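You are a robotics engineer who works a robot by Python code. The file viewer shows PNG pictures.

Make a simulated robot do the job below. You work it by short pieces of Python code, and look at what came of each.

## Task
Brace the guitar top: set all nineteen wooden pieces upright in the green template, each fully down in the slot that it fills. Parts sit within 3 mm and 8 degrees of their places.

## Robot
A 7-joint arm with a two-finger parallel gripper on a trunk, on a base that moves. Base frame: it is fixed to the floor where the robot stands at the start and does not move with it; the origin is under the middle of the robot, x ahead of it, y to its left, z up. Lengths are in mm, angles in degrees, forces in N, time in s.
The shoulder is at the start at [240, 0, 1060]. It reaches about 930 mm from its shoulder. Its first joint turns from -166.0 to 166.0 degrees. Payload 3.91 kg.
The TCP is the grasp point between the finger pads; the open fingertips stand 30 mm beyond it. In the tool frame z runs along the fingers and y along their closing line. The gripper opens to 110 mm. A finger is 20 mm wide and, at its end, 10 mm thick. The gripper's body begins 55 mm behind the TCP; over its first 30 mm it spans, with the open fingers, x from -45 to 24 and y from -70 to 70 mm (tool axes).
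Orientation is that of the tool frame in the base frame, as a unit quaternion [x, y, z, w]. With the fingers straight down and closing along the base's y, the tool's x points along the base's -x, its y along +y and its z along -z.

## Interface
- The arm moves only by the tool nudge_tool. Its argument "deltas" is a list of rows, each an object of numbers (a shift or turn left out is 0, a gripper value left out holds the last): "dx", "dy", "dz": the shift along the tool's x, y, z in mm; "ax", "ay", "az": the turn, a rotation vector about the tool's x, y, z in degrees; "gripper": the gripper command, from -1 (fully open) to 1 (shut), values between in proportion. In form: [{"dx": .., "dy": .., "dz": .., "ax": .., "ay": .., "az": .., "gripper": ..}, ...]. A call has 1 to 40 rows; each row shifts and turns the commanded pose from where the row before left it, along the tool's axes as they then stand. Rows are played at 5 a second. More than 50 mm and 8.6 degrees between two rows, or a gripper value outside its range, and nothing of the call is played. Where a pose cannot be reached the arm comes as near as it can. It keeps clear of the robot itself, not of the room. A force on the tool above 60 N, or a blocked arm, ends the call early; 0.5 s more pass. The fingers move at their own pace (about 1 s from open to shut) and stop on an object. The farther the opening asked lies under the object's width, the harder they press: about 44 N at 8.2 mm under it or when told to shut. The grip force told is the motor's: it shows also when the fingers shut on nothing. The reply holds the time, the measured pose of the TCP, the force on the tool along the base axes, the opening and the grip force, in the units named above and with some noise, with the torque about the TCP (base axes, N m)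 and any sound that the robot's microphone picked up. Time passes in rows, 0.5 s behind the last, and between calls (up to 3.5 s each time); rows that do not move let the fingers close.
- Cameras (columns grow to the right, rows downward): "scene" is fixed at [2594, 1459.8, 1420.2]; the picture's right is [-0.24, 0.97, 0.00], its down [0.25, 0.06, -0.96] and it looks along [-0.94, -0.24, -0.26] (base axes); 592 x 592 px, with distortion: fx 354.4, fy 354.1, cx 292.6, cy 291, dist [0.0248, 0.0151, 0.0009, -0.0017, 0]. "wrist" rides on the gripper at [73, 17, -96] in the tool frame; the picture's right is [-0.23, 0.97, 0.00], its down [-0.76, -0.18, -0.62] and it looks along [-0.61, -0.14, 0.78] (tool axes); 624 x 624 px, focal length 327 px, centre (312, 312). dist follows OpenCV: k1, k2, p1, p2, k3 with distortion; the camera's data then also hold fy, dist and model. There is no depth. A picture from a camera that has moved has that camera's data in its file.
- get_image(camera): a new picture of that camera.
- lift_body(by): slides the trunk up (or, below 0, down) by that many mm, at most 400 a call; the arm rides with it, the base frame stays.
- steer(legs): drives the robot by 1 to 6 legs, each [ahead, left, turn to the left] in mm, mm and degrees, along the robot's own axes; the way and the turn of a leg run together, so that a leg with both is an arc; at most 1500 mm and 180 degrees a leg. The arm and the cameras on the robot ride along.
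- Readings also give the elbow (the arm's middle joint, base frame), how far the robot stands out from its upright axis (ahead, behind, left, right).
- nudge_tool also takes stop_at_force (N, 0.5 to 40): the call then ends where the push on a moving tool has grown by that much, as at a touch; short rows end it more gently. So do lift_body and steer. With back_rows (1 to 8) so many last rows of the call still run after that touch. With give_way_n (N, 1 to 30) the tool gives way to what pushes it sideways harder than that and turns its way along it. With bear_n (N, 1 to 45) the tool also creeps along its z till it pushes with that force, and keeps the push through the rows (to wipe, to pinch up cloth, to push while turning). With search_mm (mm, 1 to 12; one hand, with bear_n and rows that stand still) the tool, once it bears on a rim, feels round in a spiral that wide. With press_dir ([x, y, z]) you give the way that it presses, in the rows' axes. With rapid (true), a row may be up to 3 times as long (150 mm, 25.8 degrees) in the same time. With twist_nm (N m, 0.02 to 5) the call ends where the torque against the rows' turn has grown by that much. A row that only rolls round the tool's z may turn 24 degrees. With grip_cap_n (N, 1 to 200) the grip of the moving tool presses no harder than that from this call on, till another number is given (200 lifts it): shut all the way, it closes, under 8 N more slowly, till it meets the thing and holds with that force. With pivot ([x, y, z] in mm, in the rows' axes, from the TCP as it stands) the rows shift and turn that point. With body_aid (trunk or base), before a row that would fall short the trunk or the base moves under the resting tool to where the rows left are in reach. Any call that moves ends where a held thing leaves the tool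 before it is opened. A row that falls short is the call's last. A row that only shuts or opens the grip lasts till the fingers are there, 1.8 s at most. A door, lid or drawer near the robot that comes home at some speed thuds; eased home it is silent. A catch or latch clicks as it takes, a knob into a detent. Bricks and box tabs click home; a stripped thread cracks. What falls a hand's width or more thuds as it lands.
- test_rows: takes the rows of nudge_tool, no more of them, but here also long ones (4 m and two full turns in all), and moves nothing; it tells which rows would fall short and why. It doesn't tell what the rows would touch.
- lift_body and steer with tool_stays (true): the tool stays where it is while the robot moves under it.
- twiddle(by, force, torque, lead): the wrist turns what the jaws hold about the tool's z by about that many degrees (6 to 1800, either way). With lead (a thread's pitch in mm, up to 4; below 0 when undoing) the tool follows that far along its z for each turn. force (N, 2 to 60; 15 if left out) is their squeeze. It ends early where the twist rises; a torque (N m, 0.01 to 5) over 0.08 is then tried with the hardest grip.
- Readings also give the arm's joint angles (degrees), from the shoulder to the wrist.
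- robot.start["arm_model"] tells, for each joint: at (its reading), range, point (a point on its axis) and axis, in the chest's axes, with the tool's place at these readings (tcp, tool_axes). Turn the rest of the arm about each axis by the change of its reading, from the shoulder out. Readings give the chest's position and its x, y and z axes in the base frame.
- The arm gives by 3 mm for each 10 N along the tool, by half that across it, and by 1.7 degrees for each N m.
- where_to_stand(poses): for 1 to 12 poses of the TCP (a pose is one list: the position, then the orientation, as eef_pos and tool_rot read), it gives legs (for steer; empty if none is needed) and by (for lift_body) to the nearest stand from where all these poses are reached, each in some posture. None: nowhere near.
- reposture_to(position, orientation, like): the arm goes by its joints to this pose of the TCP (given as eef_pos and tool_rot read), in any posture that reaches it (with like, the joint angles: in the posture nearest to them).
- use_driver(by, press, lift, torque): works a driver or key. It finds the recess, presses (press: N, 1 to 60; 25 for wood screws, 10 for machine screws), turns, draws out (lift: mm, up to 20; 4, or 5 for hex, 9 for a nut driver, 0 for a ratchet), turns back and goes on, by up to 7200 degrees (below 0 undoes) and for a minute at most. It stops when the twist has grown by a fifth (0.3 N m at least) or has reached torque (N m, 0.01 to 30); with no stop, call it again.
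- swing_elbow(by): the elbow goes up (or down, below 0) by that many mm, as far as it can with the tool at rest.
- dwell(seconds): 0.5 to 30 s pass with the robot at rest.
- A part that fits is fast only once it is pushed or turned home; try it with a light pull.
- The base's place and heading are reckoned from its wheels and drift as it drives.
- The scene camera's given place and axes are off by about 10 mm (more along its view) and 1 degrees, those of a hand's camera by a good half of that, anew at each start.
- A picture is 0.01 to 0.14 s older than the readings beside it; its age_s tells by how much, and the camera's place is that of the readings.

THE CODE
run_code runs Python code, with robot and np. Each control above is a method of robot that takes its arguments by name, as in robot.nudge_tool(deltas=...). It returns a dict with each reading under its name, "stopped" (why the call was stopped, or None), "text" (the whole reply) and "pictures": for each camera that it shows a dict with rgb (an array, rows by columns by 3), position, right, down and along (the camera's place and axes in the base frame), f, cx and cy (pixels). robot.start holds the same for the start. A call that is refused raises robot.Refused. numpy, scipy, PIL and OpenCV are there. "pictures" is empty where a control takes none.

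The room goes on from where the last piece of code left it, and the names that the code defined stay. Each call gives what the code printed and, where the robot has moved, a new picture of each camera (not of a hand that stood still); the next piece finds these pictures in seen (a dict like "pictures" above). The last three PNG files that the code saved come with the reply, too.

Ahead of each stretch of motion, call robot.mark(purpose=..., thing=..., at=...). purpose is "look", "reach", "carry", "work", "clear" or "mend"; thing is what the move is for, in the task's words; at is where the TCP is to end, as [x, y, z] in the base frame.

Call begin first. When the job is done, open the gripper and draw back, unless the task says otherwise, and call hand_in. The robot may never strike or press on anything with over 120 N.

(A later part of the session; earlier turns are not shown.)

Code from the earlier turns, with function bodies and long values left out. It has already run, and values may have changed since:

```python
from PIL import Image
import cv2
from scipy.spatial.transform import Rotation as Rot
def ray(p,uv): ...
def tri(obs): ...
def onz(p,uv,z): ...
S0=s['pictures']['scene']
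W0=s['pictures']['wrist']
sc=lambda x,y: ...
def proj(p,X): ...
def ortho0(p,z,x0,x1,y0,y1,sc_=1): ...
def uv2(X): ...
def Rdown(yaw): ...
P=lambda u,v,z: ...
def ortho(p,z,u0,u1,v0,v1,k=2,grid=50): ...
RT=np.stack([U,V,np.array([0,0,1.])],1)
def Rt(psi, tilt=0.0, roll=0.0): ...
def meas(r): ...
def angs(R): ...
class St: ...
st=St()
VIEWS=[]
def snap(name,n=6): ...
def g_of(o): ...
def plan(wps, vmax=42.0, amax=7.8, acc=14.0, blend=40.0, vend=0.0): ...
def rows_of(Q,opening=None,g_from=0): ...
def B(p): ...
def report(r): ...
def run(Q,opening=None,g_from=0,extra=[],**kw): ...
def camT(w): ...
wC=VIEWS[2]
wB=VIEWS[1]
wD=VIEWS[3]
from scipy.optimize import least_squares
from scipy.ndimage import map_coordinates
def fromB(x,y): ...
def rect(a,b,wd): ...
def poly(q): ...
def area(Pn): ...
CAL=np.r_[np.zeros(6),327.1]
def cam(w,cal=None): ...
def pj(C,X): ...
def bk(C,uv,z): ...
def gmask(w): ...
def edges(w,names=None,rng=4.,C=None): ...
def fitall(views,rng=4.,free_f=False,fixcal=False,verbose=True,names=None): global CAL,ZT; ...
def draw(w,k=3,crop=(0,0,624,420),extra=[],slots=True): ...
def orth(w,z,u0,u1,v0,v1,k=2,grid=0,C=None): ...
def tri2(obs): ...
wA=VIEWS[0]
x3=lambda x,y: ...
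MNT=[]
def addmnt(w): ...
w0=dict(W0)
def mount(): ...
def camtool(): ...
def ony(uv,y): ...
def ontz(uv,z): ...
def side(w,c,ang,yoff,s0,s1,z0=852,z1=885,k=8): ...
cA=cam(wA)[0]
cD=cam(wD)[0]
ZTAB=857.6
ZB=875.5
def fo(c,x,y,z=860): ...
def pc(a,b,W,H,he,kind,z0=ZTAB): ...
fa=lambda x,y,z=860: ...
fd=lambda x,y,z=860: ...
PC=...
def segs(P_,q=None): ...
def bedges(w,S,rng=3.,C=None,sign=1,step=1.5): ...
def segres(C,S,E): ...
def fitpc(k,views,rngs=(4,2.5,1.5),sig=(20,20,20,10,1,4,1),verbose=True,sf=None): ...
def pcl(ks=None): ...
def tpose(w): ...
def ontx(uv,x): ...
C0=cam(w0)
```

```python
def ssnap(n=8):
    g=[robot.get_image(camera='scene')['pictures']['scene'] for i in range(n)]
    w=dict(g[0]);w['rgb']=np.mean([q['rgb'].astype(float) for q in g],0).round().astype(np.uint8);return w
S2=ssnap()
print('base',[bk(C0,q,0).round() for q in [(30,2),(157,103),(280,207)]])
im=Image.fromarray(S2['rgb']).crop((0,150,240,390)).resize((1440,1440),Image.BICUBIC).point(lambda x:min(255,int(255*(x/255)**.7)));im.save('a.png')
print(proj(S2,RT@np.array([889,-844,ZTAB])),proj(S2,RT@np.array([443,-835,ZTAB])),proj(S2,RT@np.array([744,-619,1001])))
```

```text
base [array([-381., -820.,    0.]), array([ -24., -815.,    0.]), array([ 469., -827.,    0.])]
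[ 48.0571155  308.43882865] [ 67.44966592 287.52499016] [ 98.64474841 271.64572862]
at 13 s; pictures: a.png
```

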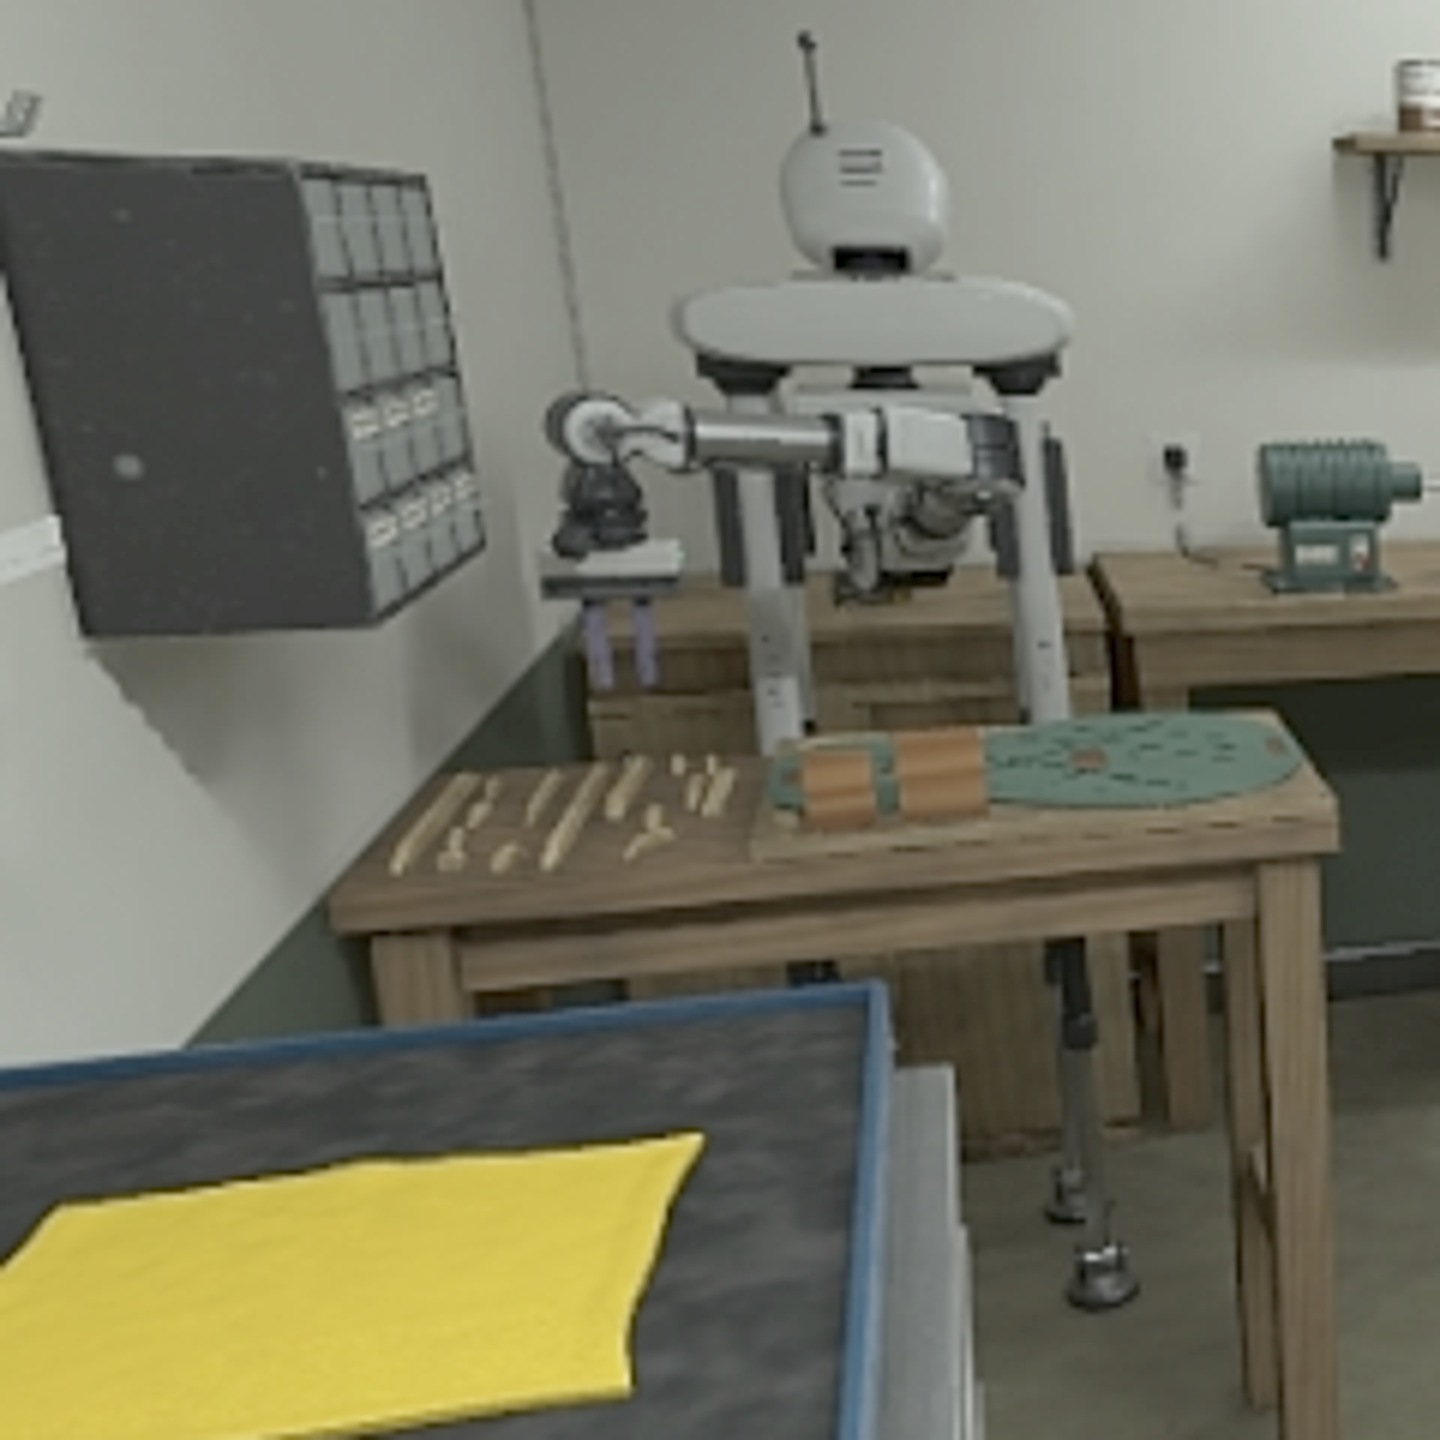

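```python
x6=lambda x,y:((x+.5)/6-.5,150+(y+.5)/6-.5)
pts=[((889,-844,857.6),x6(330,898)),((443,-835,857.6),x6(425,778)),((744,-636.5,1001),x6(605,690)),((744,-601.5,1001),x6(648,686)),((676,-212,882),x6(1090,757)),((679,-17,882),x6(1276,745)),((672,-489,882),x6(793,776)),
 (tuple(RT.T@np.array([522.5,-249.6,1083])),sc(527,530)),(tuple(RT.T@np.array([522.5,-129.6,1083])),sc(622,533)),((878,-684,860),x6(549,870)),((849,-800,860),x6(398,872))]
def scam(x):
    Rm=Rot.from_rotvec(x[3:],degrees=True);w=dict(S2);w['position']=S2['position']+x[:3]
    for k in('right','down','along'): w[k]=Rm.apply(S2[k])
    return w
f=lambda x:np.r_[np.concatenate([proj(scam(x),RT@np.array(X))-np.array(uv) for X,uv in pts]),x[:3]/12*.5,x[3:]/1.*.5]
sol=least_squares(f,np.zeros(6));SC=scam(sol.x);print(sol.x.round(2),sol.fun.round(1))
def sray(uv):
    o,d=ray(SC,uv);return RT.T@o,RT.T@d
def son(uv,ax,val):
    o,d=sray(uv);return (o+d*(val-o[ax])/d[ax]).round()
# align the start picture with the map
p0=[((462.4,-508.3,875.5),(386,277.5)),((443,-835,857.6),(229.5,389)),((489.1,-367.5,875.5),(508,202.5)),((490.3,-287,875.5),(591,137))]
def c0(x):
    Rz=Rot.from_euler('z',x[2],degrees=True).as_matrix();c=np.array([500,-550,0]);return Rz@(C0[0]-c)+c+np.r_[x[:2],0],Rz@C0[1],C0[2]
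so=least_squares(lambda x:np.concatenate([pj(c0(x),X)-uv for X,uv in p0]),np.zeros(3));C0b=c0(so.x);print(so.x.round(2),so.fun.round(1))
def paint(w,C,a,b):
    g=w['rgb'].astype(float).mean(2);a=np.array(a,float);b=np.array(b,float);e=(b-a)/np.linalg.norm(b-a);n=np.array([-e[1],e[0]]);o=[]
    for t in np.linspace(0,1,15):
        ss=np.arange(-7,7,.1);xy=a+(b-a)*t+ss[:,None]*n;G=map_coordinates(g,[xy[:,1],xy[:,0]],order=1);dg=abs(G[12:]-G[:-12]);o.append(xy[6+np.argmax(dg)])
    return np.array(o)
L=[(C0b,paint(w0,C0b,(10,286),(215,383))),(cam(wA),paint(wA,0,(8,125),(130,302))),(cam(wD),paint(wD,0,(553,350),(615,165)))]
ev=np.array([np.sin(np.radians(.85)),np.cos(np.radians(.85))])
for z in (830,840,850,860): print(z,[round(float(np.median(bk(C,o,z)[:,1]+(bk(C,o,z)[:,0]-667)*.0148)),1) for C,o in L],son(x6(200,1035),2,z))
print('base',[bk(C0b,q,0).round() for q in [(30,2),(157,103),(280,207)]])
for vw in (-855,):
    a=son(x6(85,637),1,vw-8);print('cab wall corner',a);b=son(x6(372,625),0,a[0]);print('front near',b,son(x6(298,165),0,a[0]));print('front far',son(x6(486,545),2,b[2]),son(x6(486,545),1,b[1]+5),son(x6(425,175),1,b[1]+5))
print('body',[son(x6(*q),0,u) for q,u in [((543,585),768),((682,575),700),((682,575),768),((545,420),744),((560,500),744)]])
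```

```text
[ 22.48 -19.08  -5.57   0.82  -0.52   0.07] [-0.6 -0.   1.7 -0.2 -0.2 -0.9 -0.3 -0.7 -0.5  0.2 -0.   0.   0.5  0.4  0.  -0.2 -0.3  0.1 -0.3  0.5 -0.1  0.9  0.9 -0.8 -0.2  0.4 -0.3  0. ]
[-2.33 -2.13 -0.2 ] [-0.1 -0.4 -0.5  1.2 -0.1  0.2  0.4 -0.1]
830 [-877.4, -869.7, -870.0] [1146. -876.  830.]
840 [-865.1, -861.3, -862.0] [1177. -868.  840.]
850 [-852.7, -853.0, -853.9] [1208. -859.  850.]
860 [-840.4, -844.6, -845.8] [1239. -851.  860.]
base [array([-385., -819.,    0.]), array([ -27., -815.,    0.]), array([ 466., -829.,    0.])]
cab wall corner [1255. -863. 1145.]
front near [1255. -707. 1146.] [1255. -702. 1444.]
front far [ 846. -696. 1146.] [ 810. -702. 1141.] [ 811. -702. 1448.]
body [array([ 768., -670., 1099.]), array([ 700., -564., 1094.]), array([ 768., -559., 1103.]), array([ 744., -652., 1243.]), array([ 744., -650., 1172.])]
at 13 s; pictures: none, as the robot has not moved
```

```python
S2=ssnap(24);gS=S2['rgb'].astype(float).mean(2)
def sline(a,b,mode='edge',rg=3,n=25):
    a=np.array(a,float);b=np.array(b,float);e=(b-a)/np.linalg.norm(b-a);nn=np.array([-e[1],e[0]]);o=[]
    for t in np.linspace(0.05,.95,n):
        ss=np.arange(-rg-.6,rg+.6,.1);xy=a+(b-a)*t+ss[:,None]*nn
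        G=np.mean([map_coordinates(gS,[xy[:,1]+e[1]*k,xy[:,0]+e[0]*k],order=3) for k in(-1,0,1)],0)
        j=np.argmax(abs(G[12:]-G[:-12])) if mode=='edge' else np.argmin(G[6:-6]);o.append(xy[6+j])
    return np.array(o)
LN=[('u',sline((38,0),(76,64),'dark')),('u',sline((483,113),(591,88),'dark')),('u',sline((465,234),(535,243))),('u',sline((290,333),(385,434),'dark')),('u',sline((33,322),(54,300))),('u',sline((74,279),(98,251))),
 ('v',sline((78,65),(480,113),'dark')),('v',sline((178,516),(400,453),'dark')),('v',sline((410,235),(461,234))),
 ('z',sline((76,67),(98,220),'dark')),('z',sline((482,115),(464,230),'dark'))]
im=cv2.resize(S2['rgb'],None,fx=2.5,fy=2.5,interpolation=cv2.INTER_CUBIC)
for k,o in LN:
    for p_ in o: cv2.circle(im,tuple(int(x) for x in (p_+.5)*2.5),1,(255,0,0),-1)
Image.fromarray(im).save('a.png')
def rays(w,o): return np.array([RT.T@ray(w,p_)[1] for p_ in o])
def f(x):
    w=scam(x[:6]);a=np.radians(x[6]);D=dict(u=np.array([np.cos(a),np.sin(a),0]),v=np.array([-np.sin(a),np.cos(a),0]),z=np.array([0,0,1.]));r_=[]
    for i,(k,o) in enumerate(LN):
        d=rays(w,o);m=d.mean(0);N=np.cross(m,D[k]);N/=np.linalg.norm(N);r_.append(d@N*354)
        if i in(4,5):
            c=RT.T@w['position'];N=np.cross(np.array([667,-854,849])-c,D['u']);N/=np.linalg.norm(N);r_.append(d@N*354*.3)
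    return np.r_[np.concatenate(r_),np.concatenate([proj(w,RT@np.array(X))-np.array(uv) for X,uv in pts]),x[:3]/12*.5,x[3:6]/1.*.5,(x[6]+.85)/.1]
sol=least_squares(f,np.r_[np.zeros(6),-.85],loss='soft_l1',f_scale=.5);SC=scam(sol.x[:6]);print(sol.x.round(2),np.median(abs(sol.fun)),sol.fun[-29:].round(1))
a=son(x6(85,637),1,-863);print('cab wall corner',a,son(x6(0,262),1,-863));b=son(x6(372,625),0,a[0]);print('front near',b,son(x6(298,165),0,a[0]));print('front far',son(x6(486,545),2,b[2]),son(x6(486,545),1,b[1]+6),son(x6(425,175),1,b[1]+6))
Image.fromarray(S2['rgb']).crop((0,160,110,290)).resize((1100,1300),Image.BICUBIC).point(lambda x:min(255,int(255*(x/255)**.7))).save('b.png')
```

```text
[21.18 -8.56 -6.85  0.86 -0.4   0.33 -0.86] 0.054353061915423294 [-0.5 -0.4  2.1 -0.4 -0.1 -1.  -0.1 -0.7 -0.5  0.3 -0.1  0.2  0.6  0.3  0.5 -0.1  0.1  0.3 -0.3  0.3  0.   0.6  0.9 -0.4 -0.3  0.4 -0.2  0.2 -0.1]
cab wall corner [1255. -863. 1144.] [1258. -863. 1380.]
front near [1255. -707. 1145.] [1255. -702. 1445.]
front far [ 840. -698. 1145.] [ 822. -701. 1143.] [ 827. -701. 1448.]
at 13 s; pictures: a.png, b.png
```

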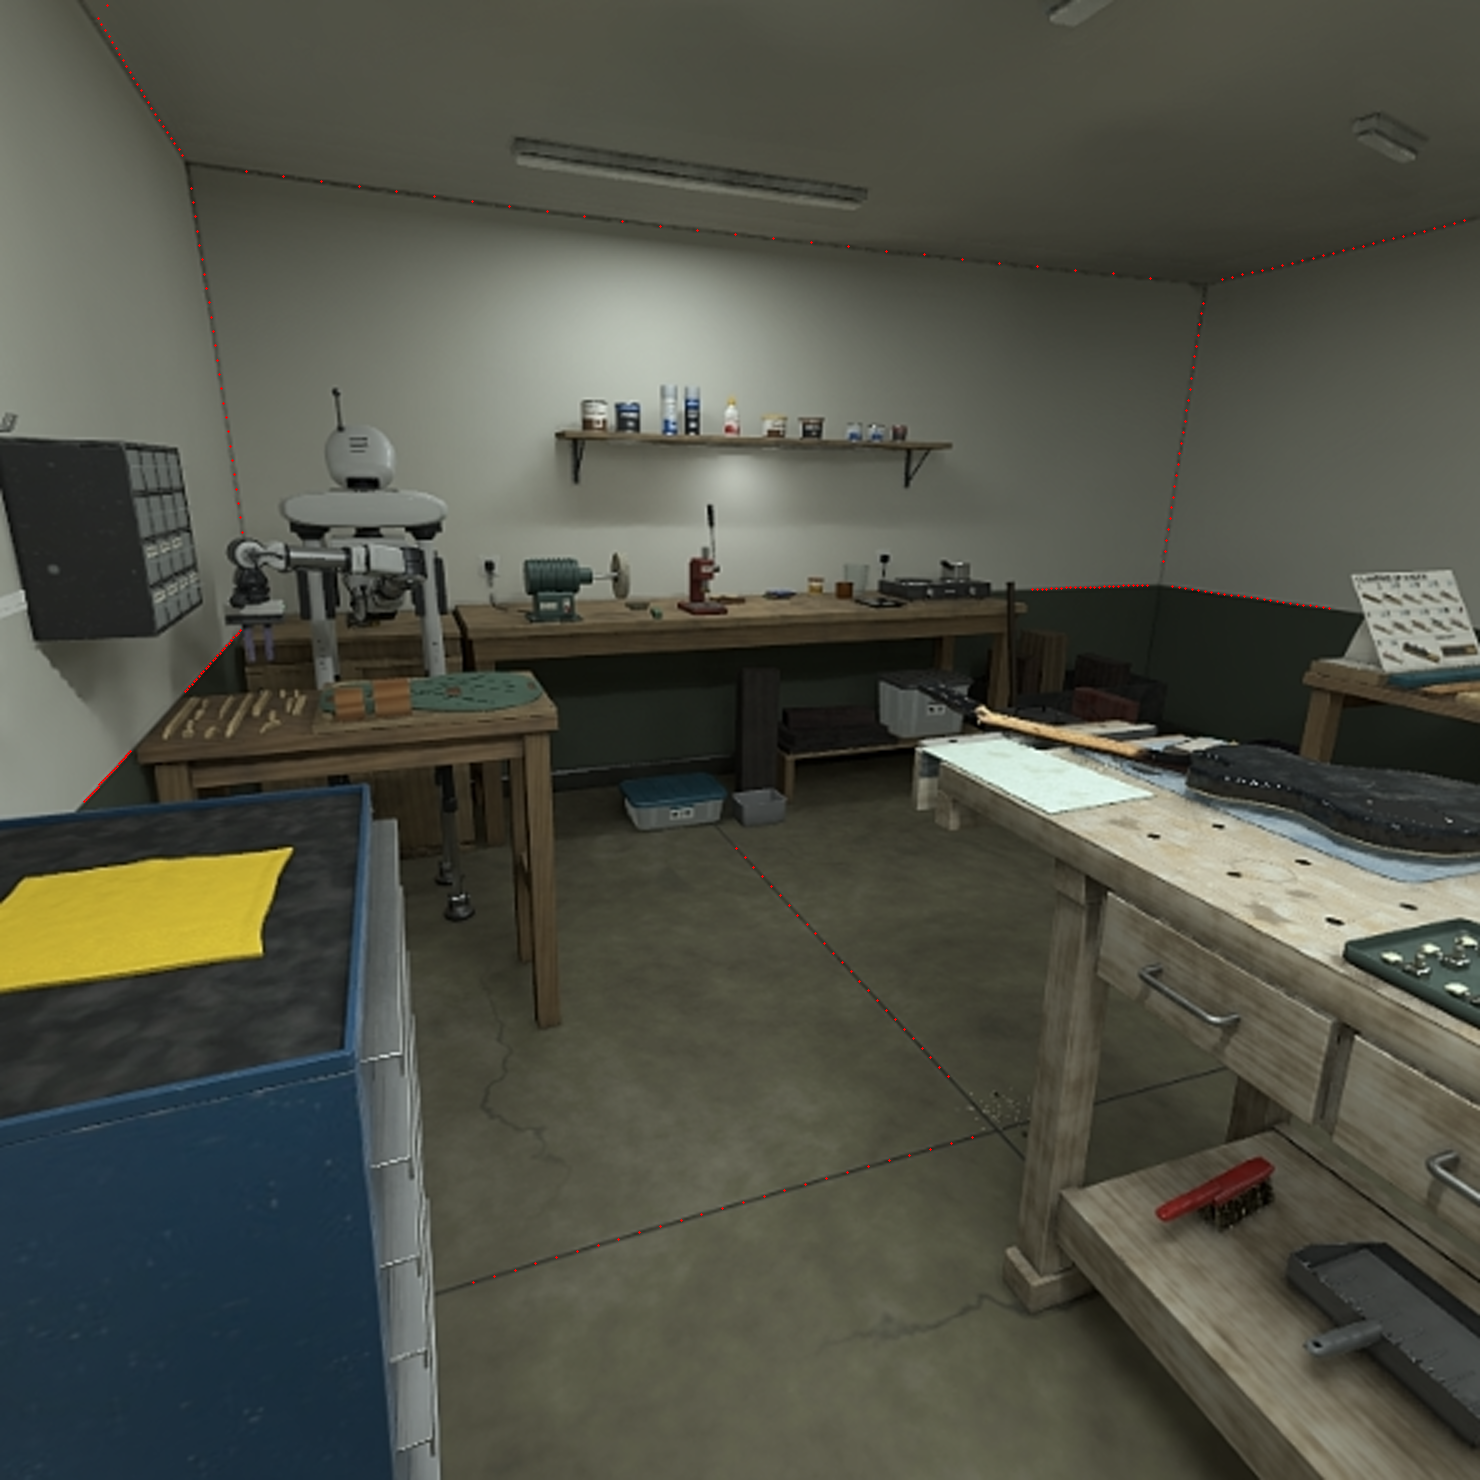

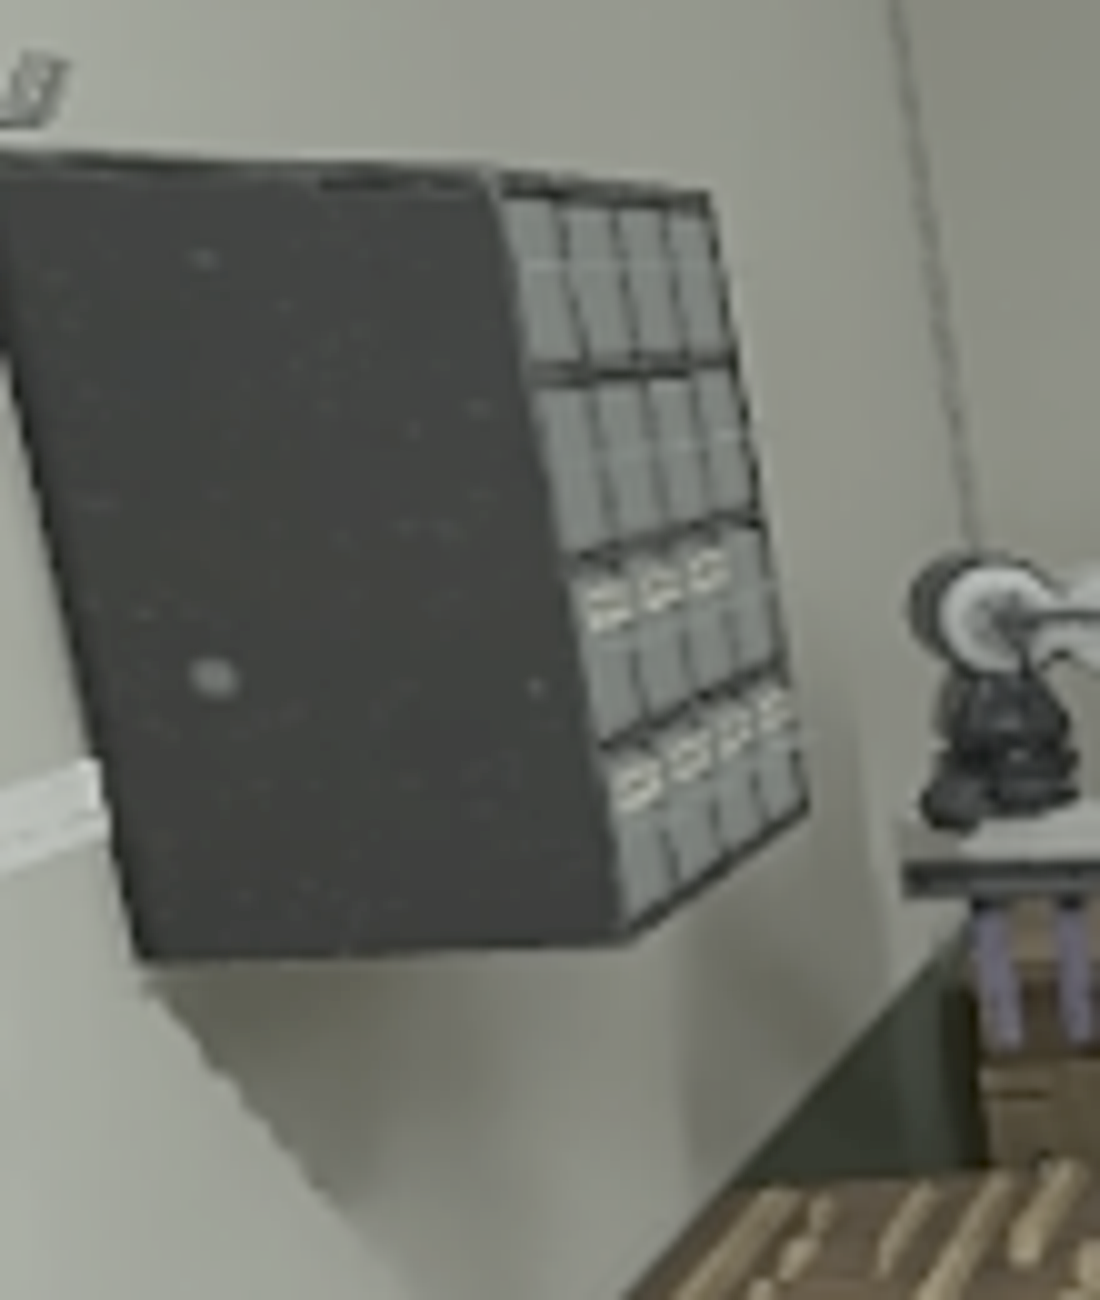

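```python
def sync(name):
    w=snap(name);addmnt(w);p,R=tpose(w);a=np.array(angs(R));a[0]=st.a[0]+(a[0]-st.a[0]+180)%360-180
    st.x=np.r_[p,a];st.e=st.x-np.r_[st.p,st.a];st.w=w;w['x']=st.x.copy();w['cmd']=np.r_[st.p,st.a]
    print(name,'#%d'%(len(VIEWS)-1),'pose',st.x.round(2),'e',st.e.round(2));return w
def full(q): return np.r_[q,np.zeros(6-len(q))].astype(float)
def brief(r):
    print('t',r['t'],'F',(RT.T@np.array(r['contact_force'])).round(1),'T',(RT.T@np.array(r['torque'])).round(2),'open',r['opening'],r['grasp_force'],'j',r['joint angles'],'trunk',r['trunk travel left (down, up)'][1],'stop',r['stopped'])
    ex=[l for l in r['text'].split('\n') if l.split(':')[0] not in ('t','eef_pos','tool_rot','contact_force','torque','opening','grasp_force','joint angles','elbow','trunk travel left (down, up)','robot x, y, heading','stands out','chest position','chest axes',"joints allow a turn about the tool's z of")]
    if ex: print('  >>',ex)
def play(Q,name,opening=None,g_from=0,pre=[],extra=[],test=True,**kw):
    rows=pre+rows_of(Q,opening,g_from)+extra
    if test and len(Q)>6:
        t=robot.test_rows(deltas=rows)['text']
        if 'every row is in reach' not in t: raise RuntimeError(t)
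    r=robot.nudge_tool(deltas=rows,**kw);st.r=r
    if len(Q): st.p=Q[-1][:3].copy();st.a=Q[-1][3:].copy();st.R=Rt(*st.a)
    brief(r);return sync(name)
def path(wps,**kw): return plan([full(q)-st.e for q in wps],**kw)
p,R=tpose(VIEWS[3]);st.x=np.r_[p,180.12,-.03,0];st.e=st.x-np.r_[st.p,st.a]
q=PC['ha']['q'];hov=(q[0],q[1],ZTAB+37.5+28,180+q[2])
robot.mark(purpose='reach',thing='short sound-hole brace',at=B((q[0],q[1],ZTAB+37.5)))
w=play(path([(q[0],q[1],975,180+q[2]),hov]),'ha_hov')
for k in ('ha','fLa'):
    print(PC[k]['q'].round(2));fitpc(k,[wA,wD,w])
Image.fromarray(draw(w,2,extra=pcl(),slots=True)).save('a.png')
```

```text
t 14.6 F [ 0.4 -0.   0. ] T [-0.03 -0.02 -0.02] open 23.7 0.1 j [-23.1, 104.5, 92.3, 99.6, 76.2, 85.5, -77.1] trunk 107.0 stop None
ha_hov #4 pose [ 721.35 -615.24  923.49  180.91    0.08    0.09] e [-0.16  0.53  1.29 -0.39  0.05  0.09]
[ 720.45 -614.49    1.42   55.81   11.08   14.23    2.83]
ha [ 720.54 -614.53    1.34   55.76   11.02   15.54    2.94] [40, 40, 0] 0.18
[ 811.88 -608.5   -24.24   92.24    6.87   13.4     3.26]
fLa [ 812.66 -608.82  -24.25   91.99    6.86   13.37    2.59] [66, 48, 34] 0.2
at 15 s; pictures: scene, wrist, a.png
```

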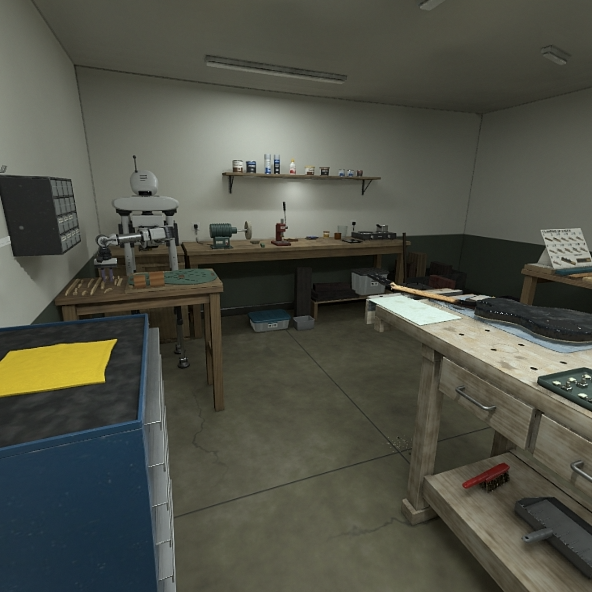

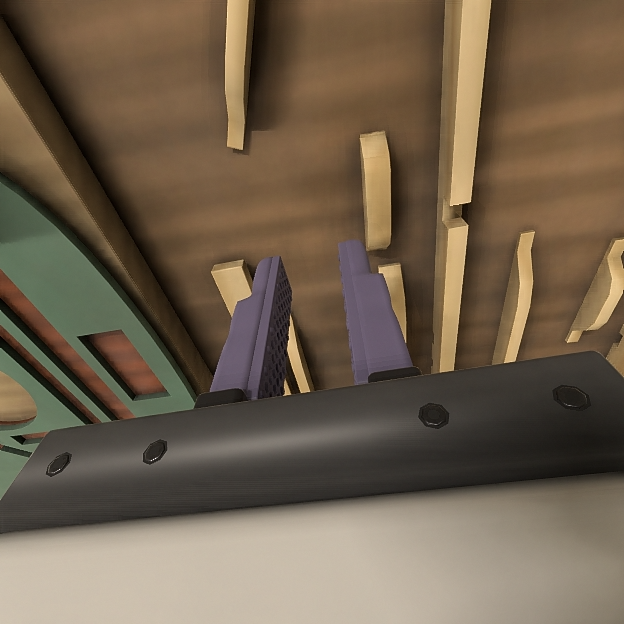

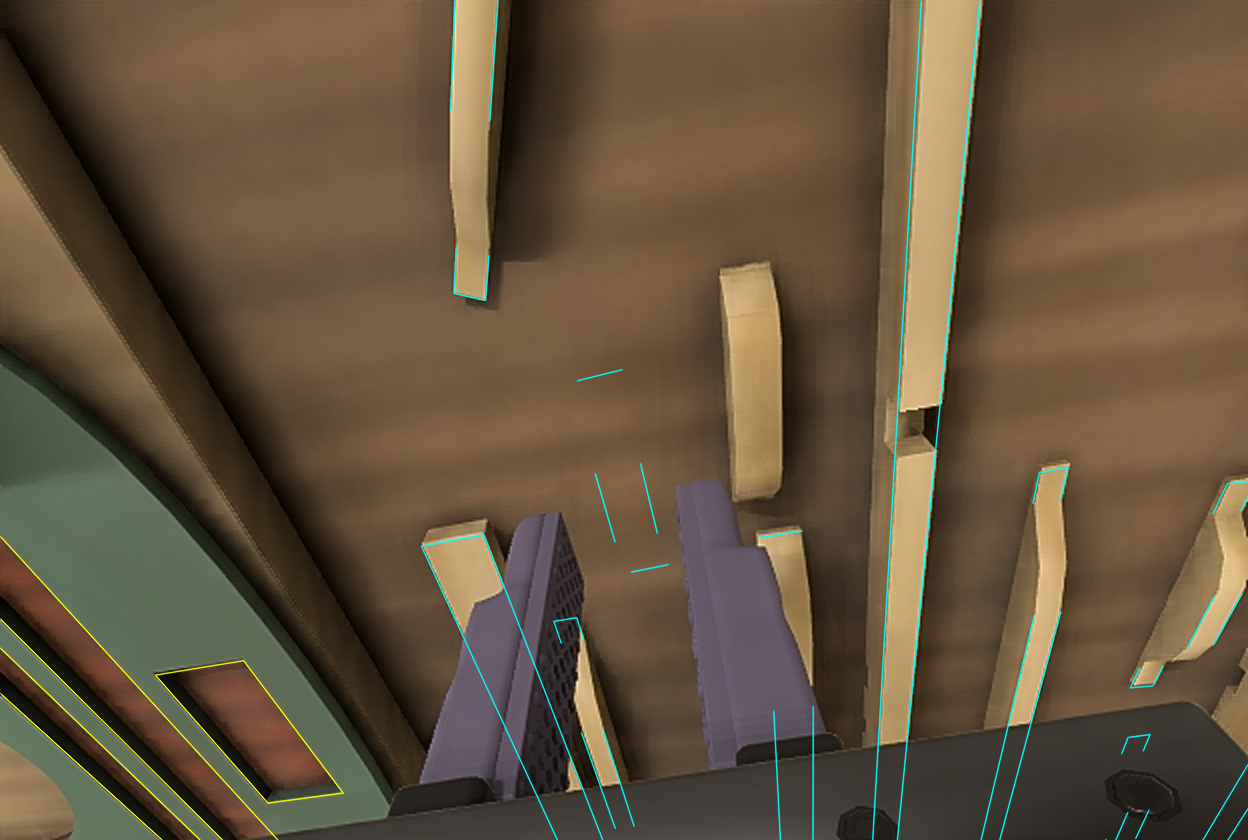

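```python
x2=lambda x,y:((x+.5)/2-.5,(y+.5)/2-.5)
w2=snap('ha_hov2');print(np.abs(w2['rgb'].astype(float)-w['rgb']).mean(),w2['position'],w['position']);VIEWS.pop()
a=bk(cam(w),x2(745,268),860.5)[:2];b=bk(cam(w),x2(757,499),860.5)[:2];print(a,b,np.linalg.norm(a-b))
PC['ha']=pc(b,a,11.03,14.5,2.9,'arch');PC['ha']['q'][3]=55.8
fitpc('ha',[w],sig=(20,20,20,.5,.2,1,.3))
Image.fromarray(draw(w,5,crop=(280,90,500,320),extra=pcl(),slots=False)).save('a.png')
S3=ssnap(12)
Image.fromarray(np.vstack([S2['rgb'][255:315,45:235],S3['rgb'][255:315,45:235]])).resize((1520,960),Image.BICUBIC).save('b.png')
```

```text
1.416179562513697 [1014.1  -43.4 1018.7] [1014.1  -43.4 1018.7]
[ 763.56135792 -649.58689143] [ 708.08188656 -647.26998437] 55.52782905893584
ha [ 736.38 -648.02   -3.33   55.64   10.85   14.3     2.88] [37] 0.11
at 15 s; pictures: a.png, b.png
```

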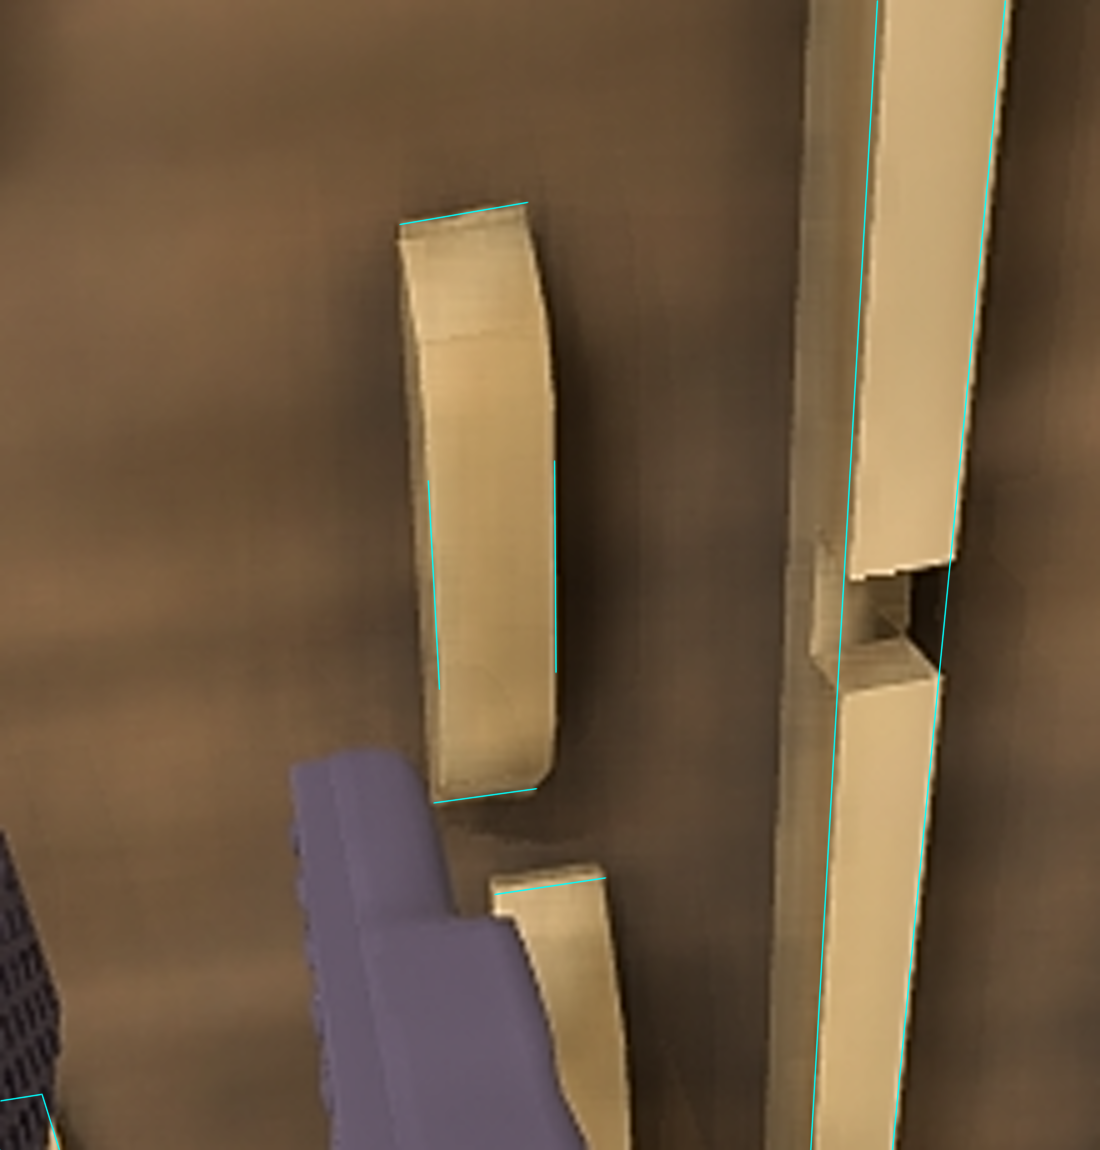

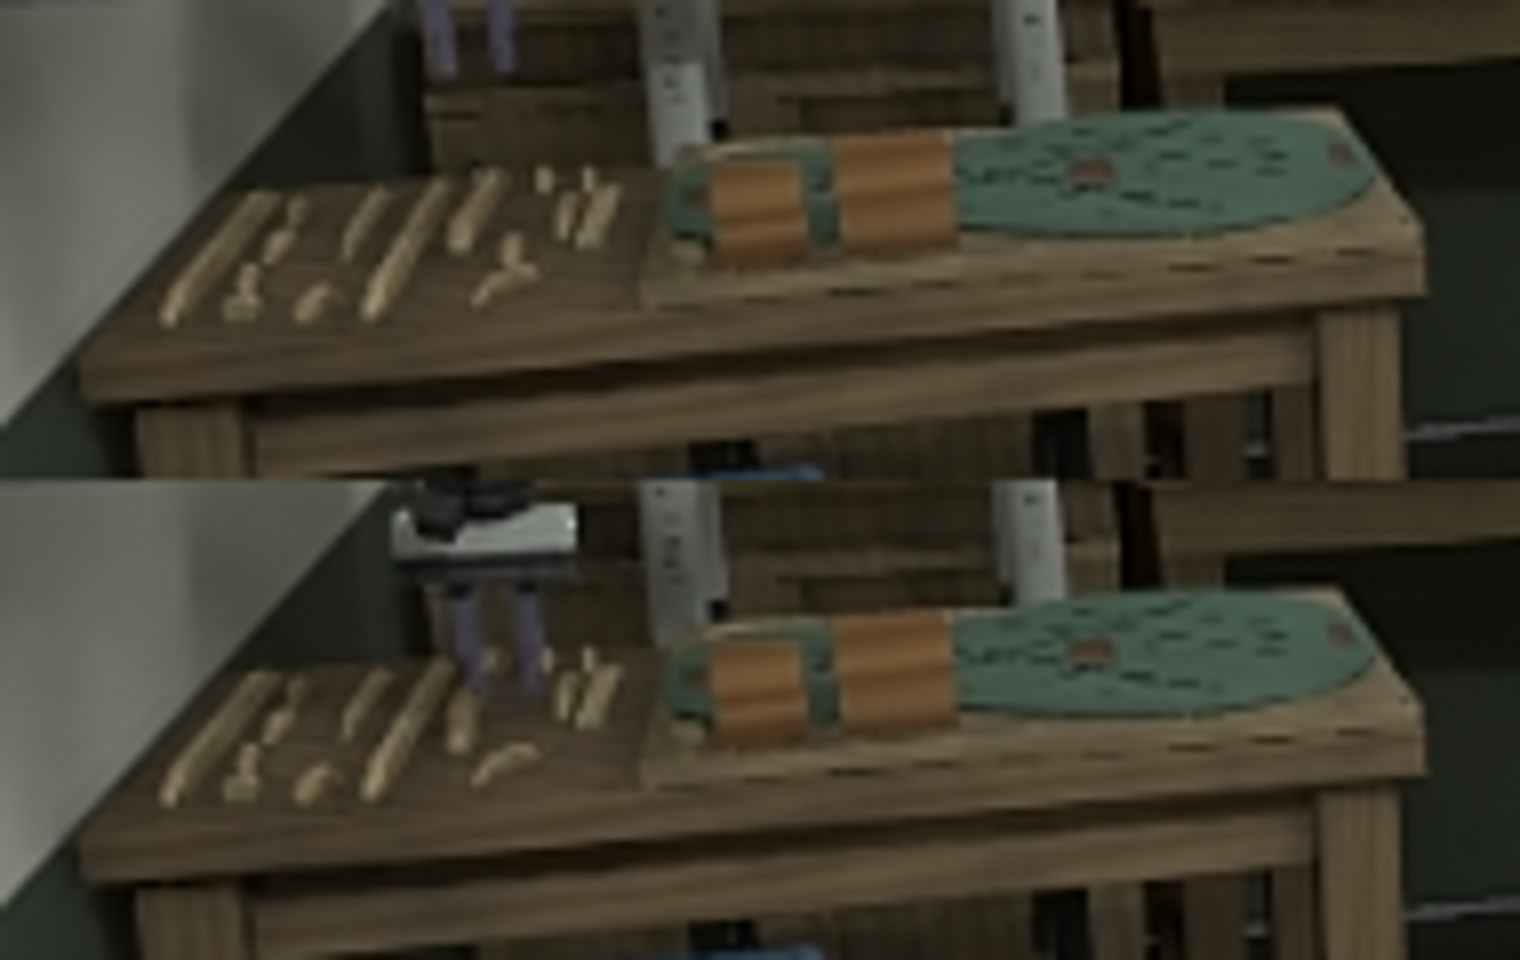

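```python
def segs2(P_,q,C):
    S=segs(P_,q);c=C[0]
    for i,(a,b,n) in enumerate(S):
        isend=abs(n[:2]@np.array([np.cos(np.radians(q[2])),np.sin(np.radians(q[2]))]))>.9
        if isend and P_['kind']!='box' and n[0]>.5 and (c-a)@n>0: S[i,:2,2]=P_['z0']
    return S
def fitpc(k,views,rngs=(4,2.5,1.5),sig=(20,20,20,10,1,4,2),verbose=True):
    P_=PC[k] if isinstance(k,str) else k;sf=P_.get('sf') or segs2;q0=P_['q'].copy();Cs=[cam(w) for w in views]
    for rg in rngs:
        E=[bedges(w,sf(P_,P_['q'],C),rg) for w,C in zip(views,Cs)]
        f=lambda q:np.r_[np.concatenate([np.zeros(0)]+[segres(C,sf(P_,q,C),e) for C,e in zip(Cs,E) if len(e)]),(q-q0)/np.array(sig)*.5]
        sol=least_squares(f,P_['q'],loss='soft_l1',f_scale=.3);P_['q']=sol.x
    if verbose: print(k if isinstance(k,str) else '',P_['q'].round(2),[len(e) for e in E],round(float(np.median(abs(sol.fun))*1.48),2))
    return E
def pcl(ks=None,w=None): 
    C=cam(w or st.w)
    return [(s_[:2],(0,255,255)) for k in (ks or PC) for s_ in (PC[k].get('sf') or segs2)(PC[k],PC[k]['q'],C)]
w4=VIEWS[4]
old=pc(np.array([692.6,-615.2]),np.array([748.4,-613.8]),11,14.3,4,'arch');fitpc(old,[wA,wB,wD])
for k in PC:
    if k not in ('neck','tail','ha'): fitpc(k,VIEWS[:5])
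PC['ha']['q'][3:]=old['q'][3:];fitpc('ha',[w4],sig=(20,20,20,.2,.2,.3,.3))
print(np.round(MNT,2))
Image.fromarray(draw(w4,3,extra=pcl(),slots=True)).save('a.png')
```

```text
[ 720.15 -614.51    1.22   55.25   11.08   14.23    3.2 ] [38, 38, 38] 0.19
sA [ 497.06 -579.95    0.61   57.51    7.21   12.62    2.2 ] [49, 15, 0, 7, 0] 0.28
sB [ 494.07 -610.63   -1.29   57.99    7.04   15.18    3.13] [46, 0, 0, 1, 0] 0.14
t1 [ 614.46 -585.61   -0.93  129.9     7.23   14.12    2.81] [98, 98, 0, 97, 13] 0.26
t2 [ 595.42 -720.02   -0.86  208.44    6.86   16.17    5.01] [150, 0, 0, 130, 39] 0.2
fLa [ 812.67 -608.83  -24.25   92.05    6.86   13.34    2.52] [64, 0, 0, 47, 33] 0.19
fLb [ 752.87 -770.7     4.25   91.62    6.98   14.99    3.39] [51, 15, 0, 66, 0] 0.19
fSa [ 548.44 -768.87   -0.42   73.3     7.12   17.7     5.92] [53, 0, 0, 37, 0] 0.21
fSb [ 649.35 -767.55   -4.57   72.8     6.92   15.26    3.79] [16, 0, 0, 55, 31] 0.18
flat [ 631.22 -564.57   -0.63  170.35   17.76    7.75    8.3 ] [142, 142, 0, 84, 26] 0.31
hb [ 837.6  -721.17  -10.13   61.9    11.17   11.31    2.66] [32, 7, 0, 7, 0] 0.14
trans [ 580.74 -648.06   -2.13  228.59   12.12   16.73    4.97] [136, 30, 0, 8, 8] 0.17
XA [ 681.72 -681.39   -0.85  392.61    8.93   18.5     4.  ] [121, 63, 0, 104, 62] 0.35
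XB [ 666.72 -797.49   -0.78  365.4     8.91   21.66    3.99] [80, 0, 0, 119, 0] 0.15
c1 [ 832.06 -763.27   -7.09   17.68   18.38   12.44   11.  ] [46, 17, 0, 0, 0] 0.16
c2 [ 847.75 -493.54    5.25   17.37   17.51   12.3    11.  ] [0, 0, 44, 44, 0] 0.18
ha [ 736.11 -648.01   -3.4    55.04   10.87   14.21    3.02] [37] 0.13
[[ 72.94  17.61 -95.69 -27.55 -34.45  98.75]
 [ 73.78  17.18 -95.38 -27.25 -34.52  98.75]
 [ 73.78  17.45 -95.05 -27.7  -34.56  98.69]
 [ 73.31  16.59 -94.8  -27.54 -34.54  98.72]
 [ 73.2   15.4  -94.8  -27.49 -34.51  98.76]
 [ 73.59  17.51 -95.1  -27.36 -34.51  98.63]]
at 15 s; pictures: a.png
```

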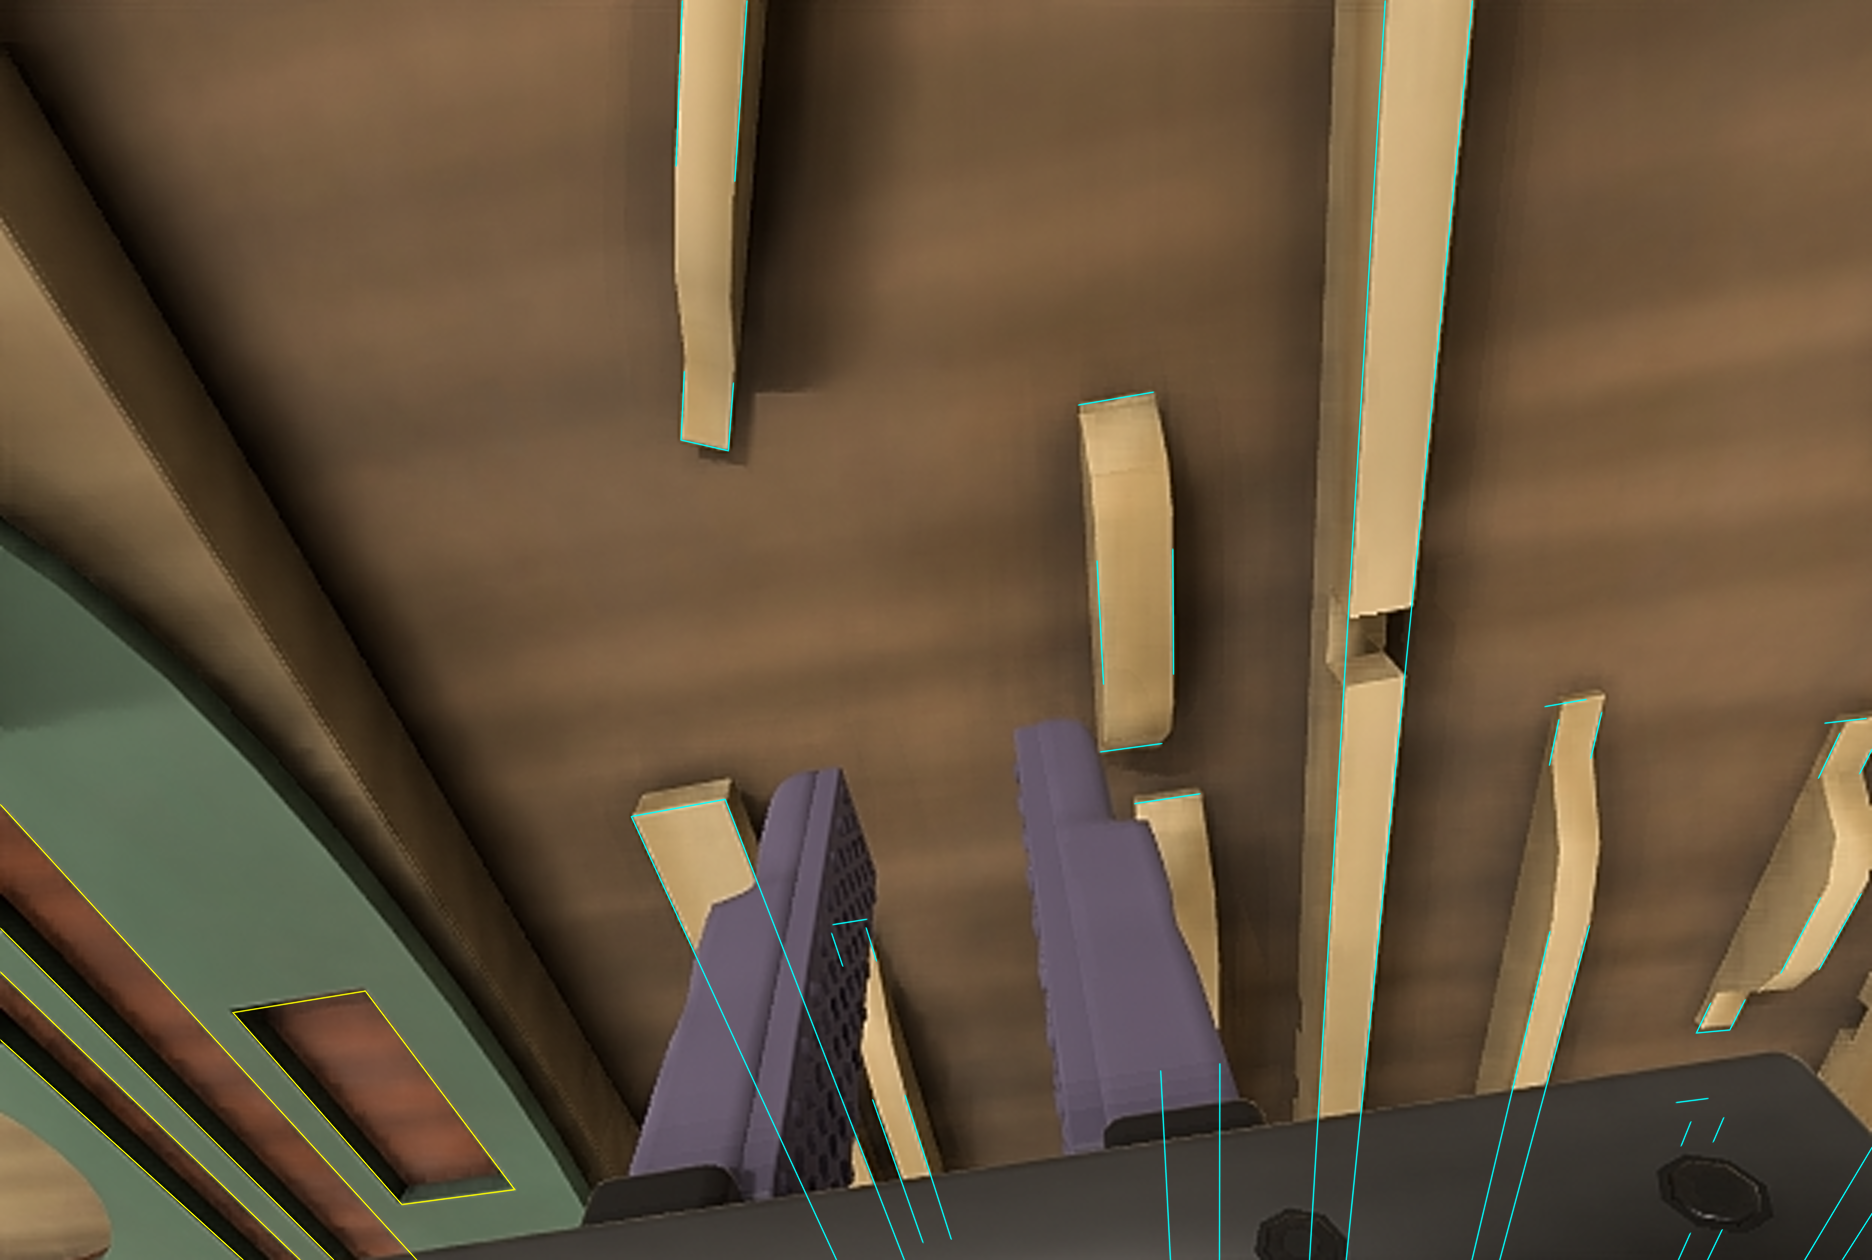

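```python
q=PC['ha']['q'];g=(q[0],q[1],ZTAB+37.5,180+q[2])
robot.mark(purpose='reach',thing='short sound-hole brace',at=B(g))
w=play(path([(q[0],q[1],917,180+q[2]),g],blend=12,acc=8),'ha_grip',extra=[{},{'gripper':1}])
Image.fromarray(draw(w,6,crop=(220,130,420,360),extra=pcl(),slots=True)).save('a.png')
```

```text
t 16.5 F [ 0.1 -4.9 18.5] T [-0.21  0.1   0.01] open 0.1 32.2 j [-17.3, 102.0, 94.4, 93.5, 78.2, 84.0, -72.7] trunk 107.0 stop None
  >> ['mean force: [0.04, -1.8, 18.52]']
ha_grip #5 pose [ 734.69 -650.44  903.64  176.87    0.25   -0.9 ] e [-1.58 -1.9   9.82 -0.12  0.3  -0.81]
at 17 s; pictures: scene, wrist, a.png
```

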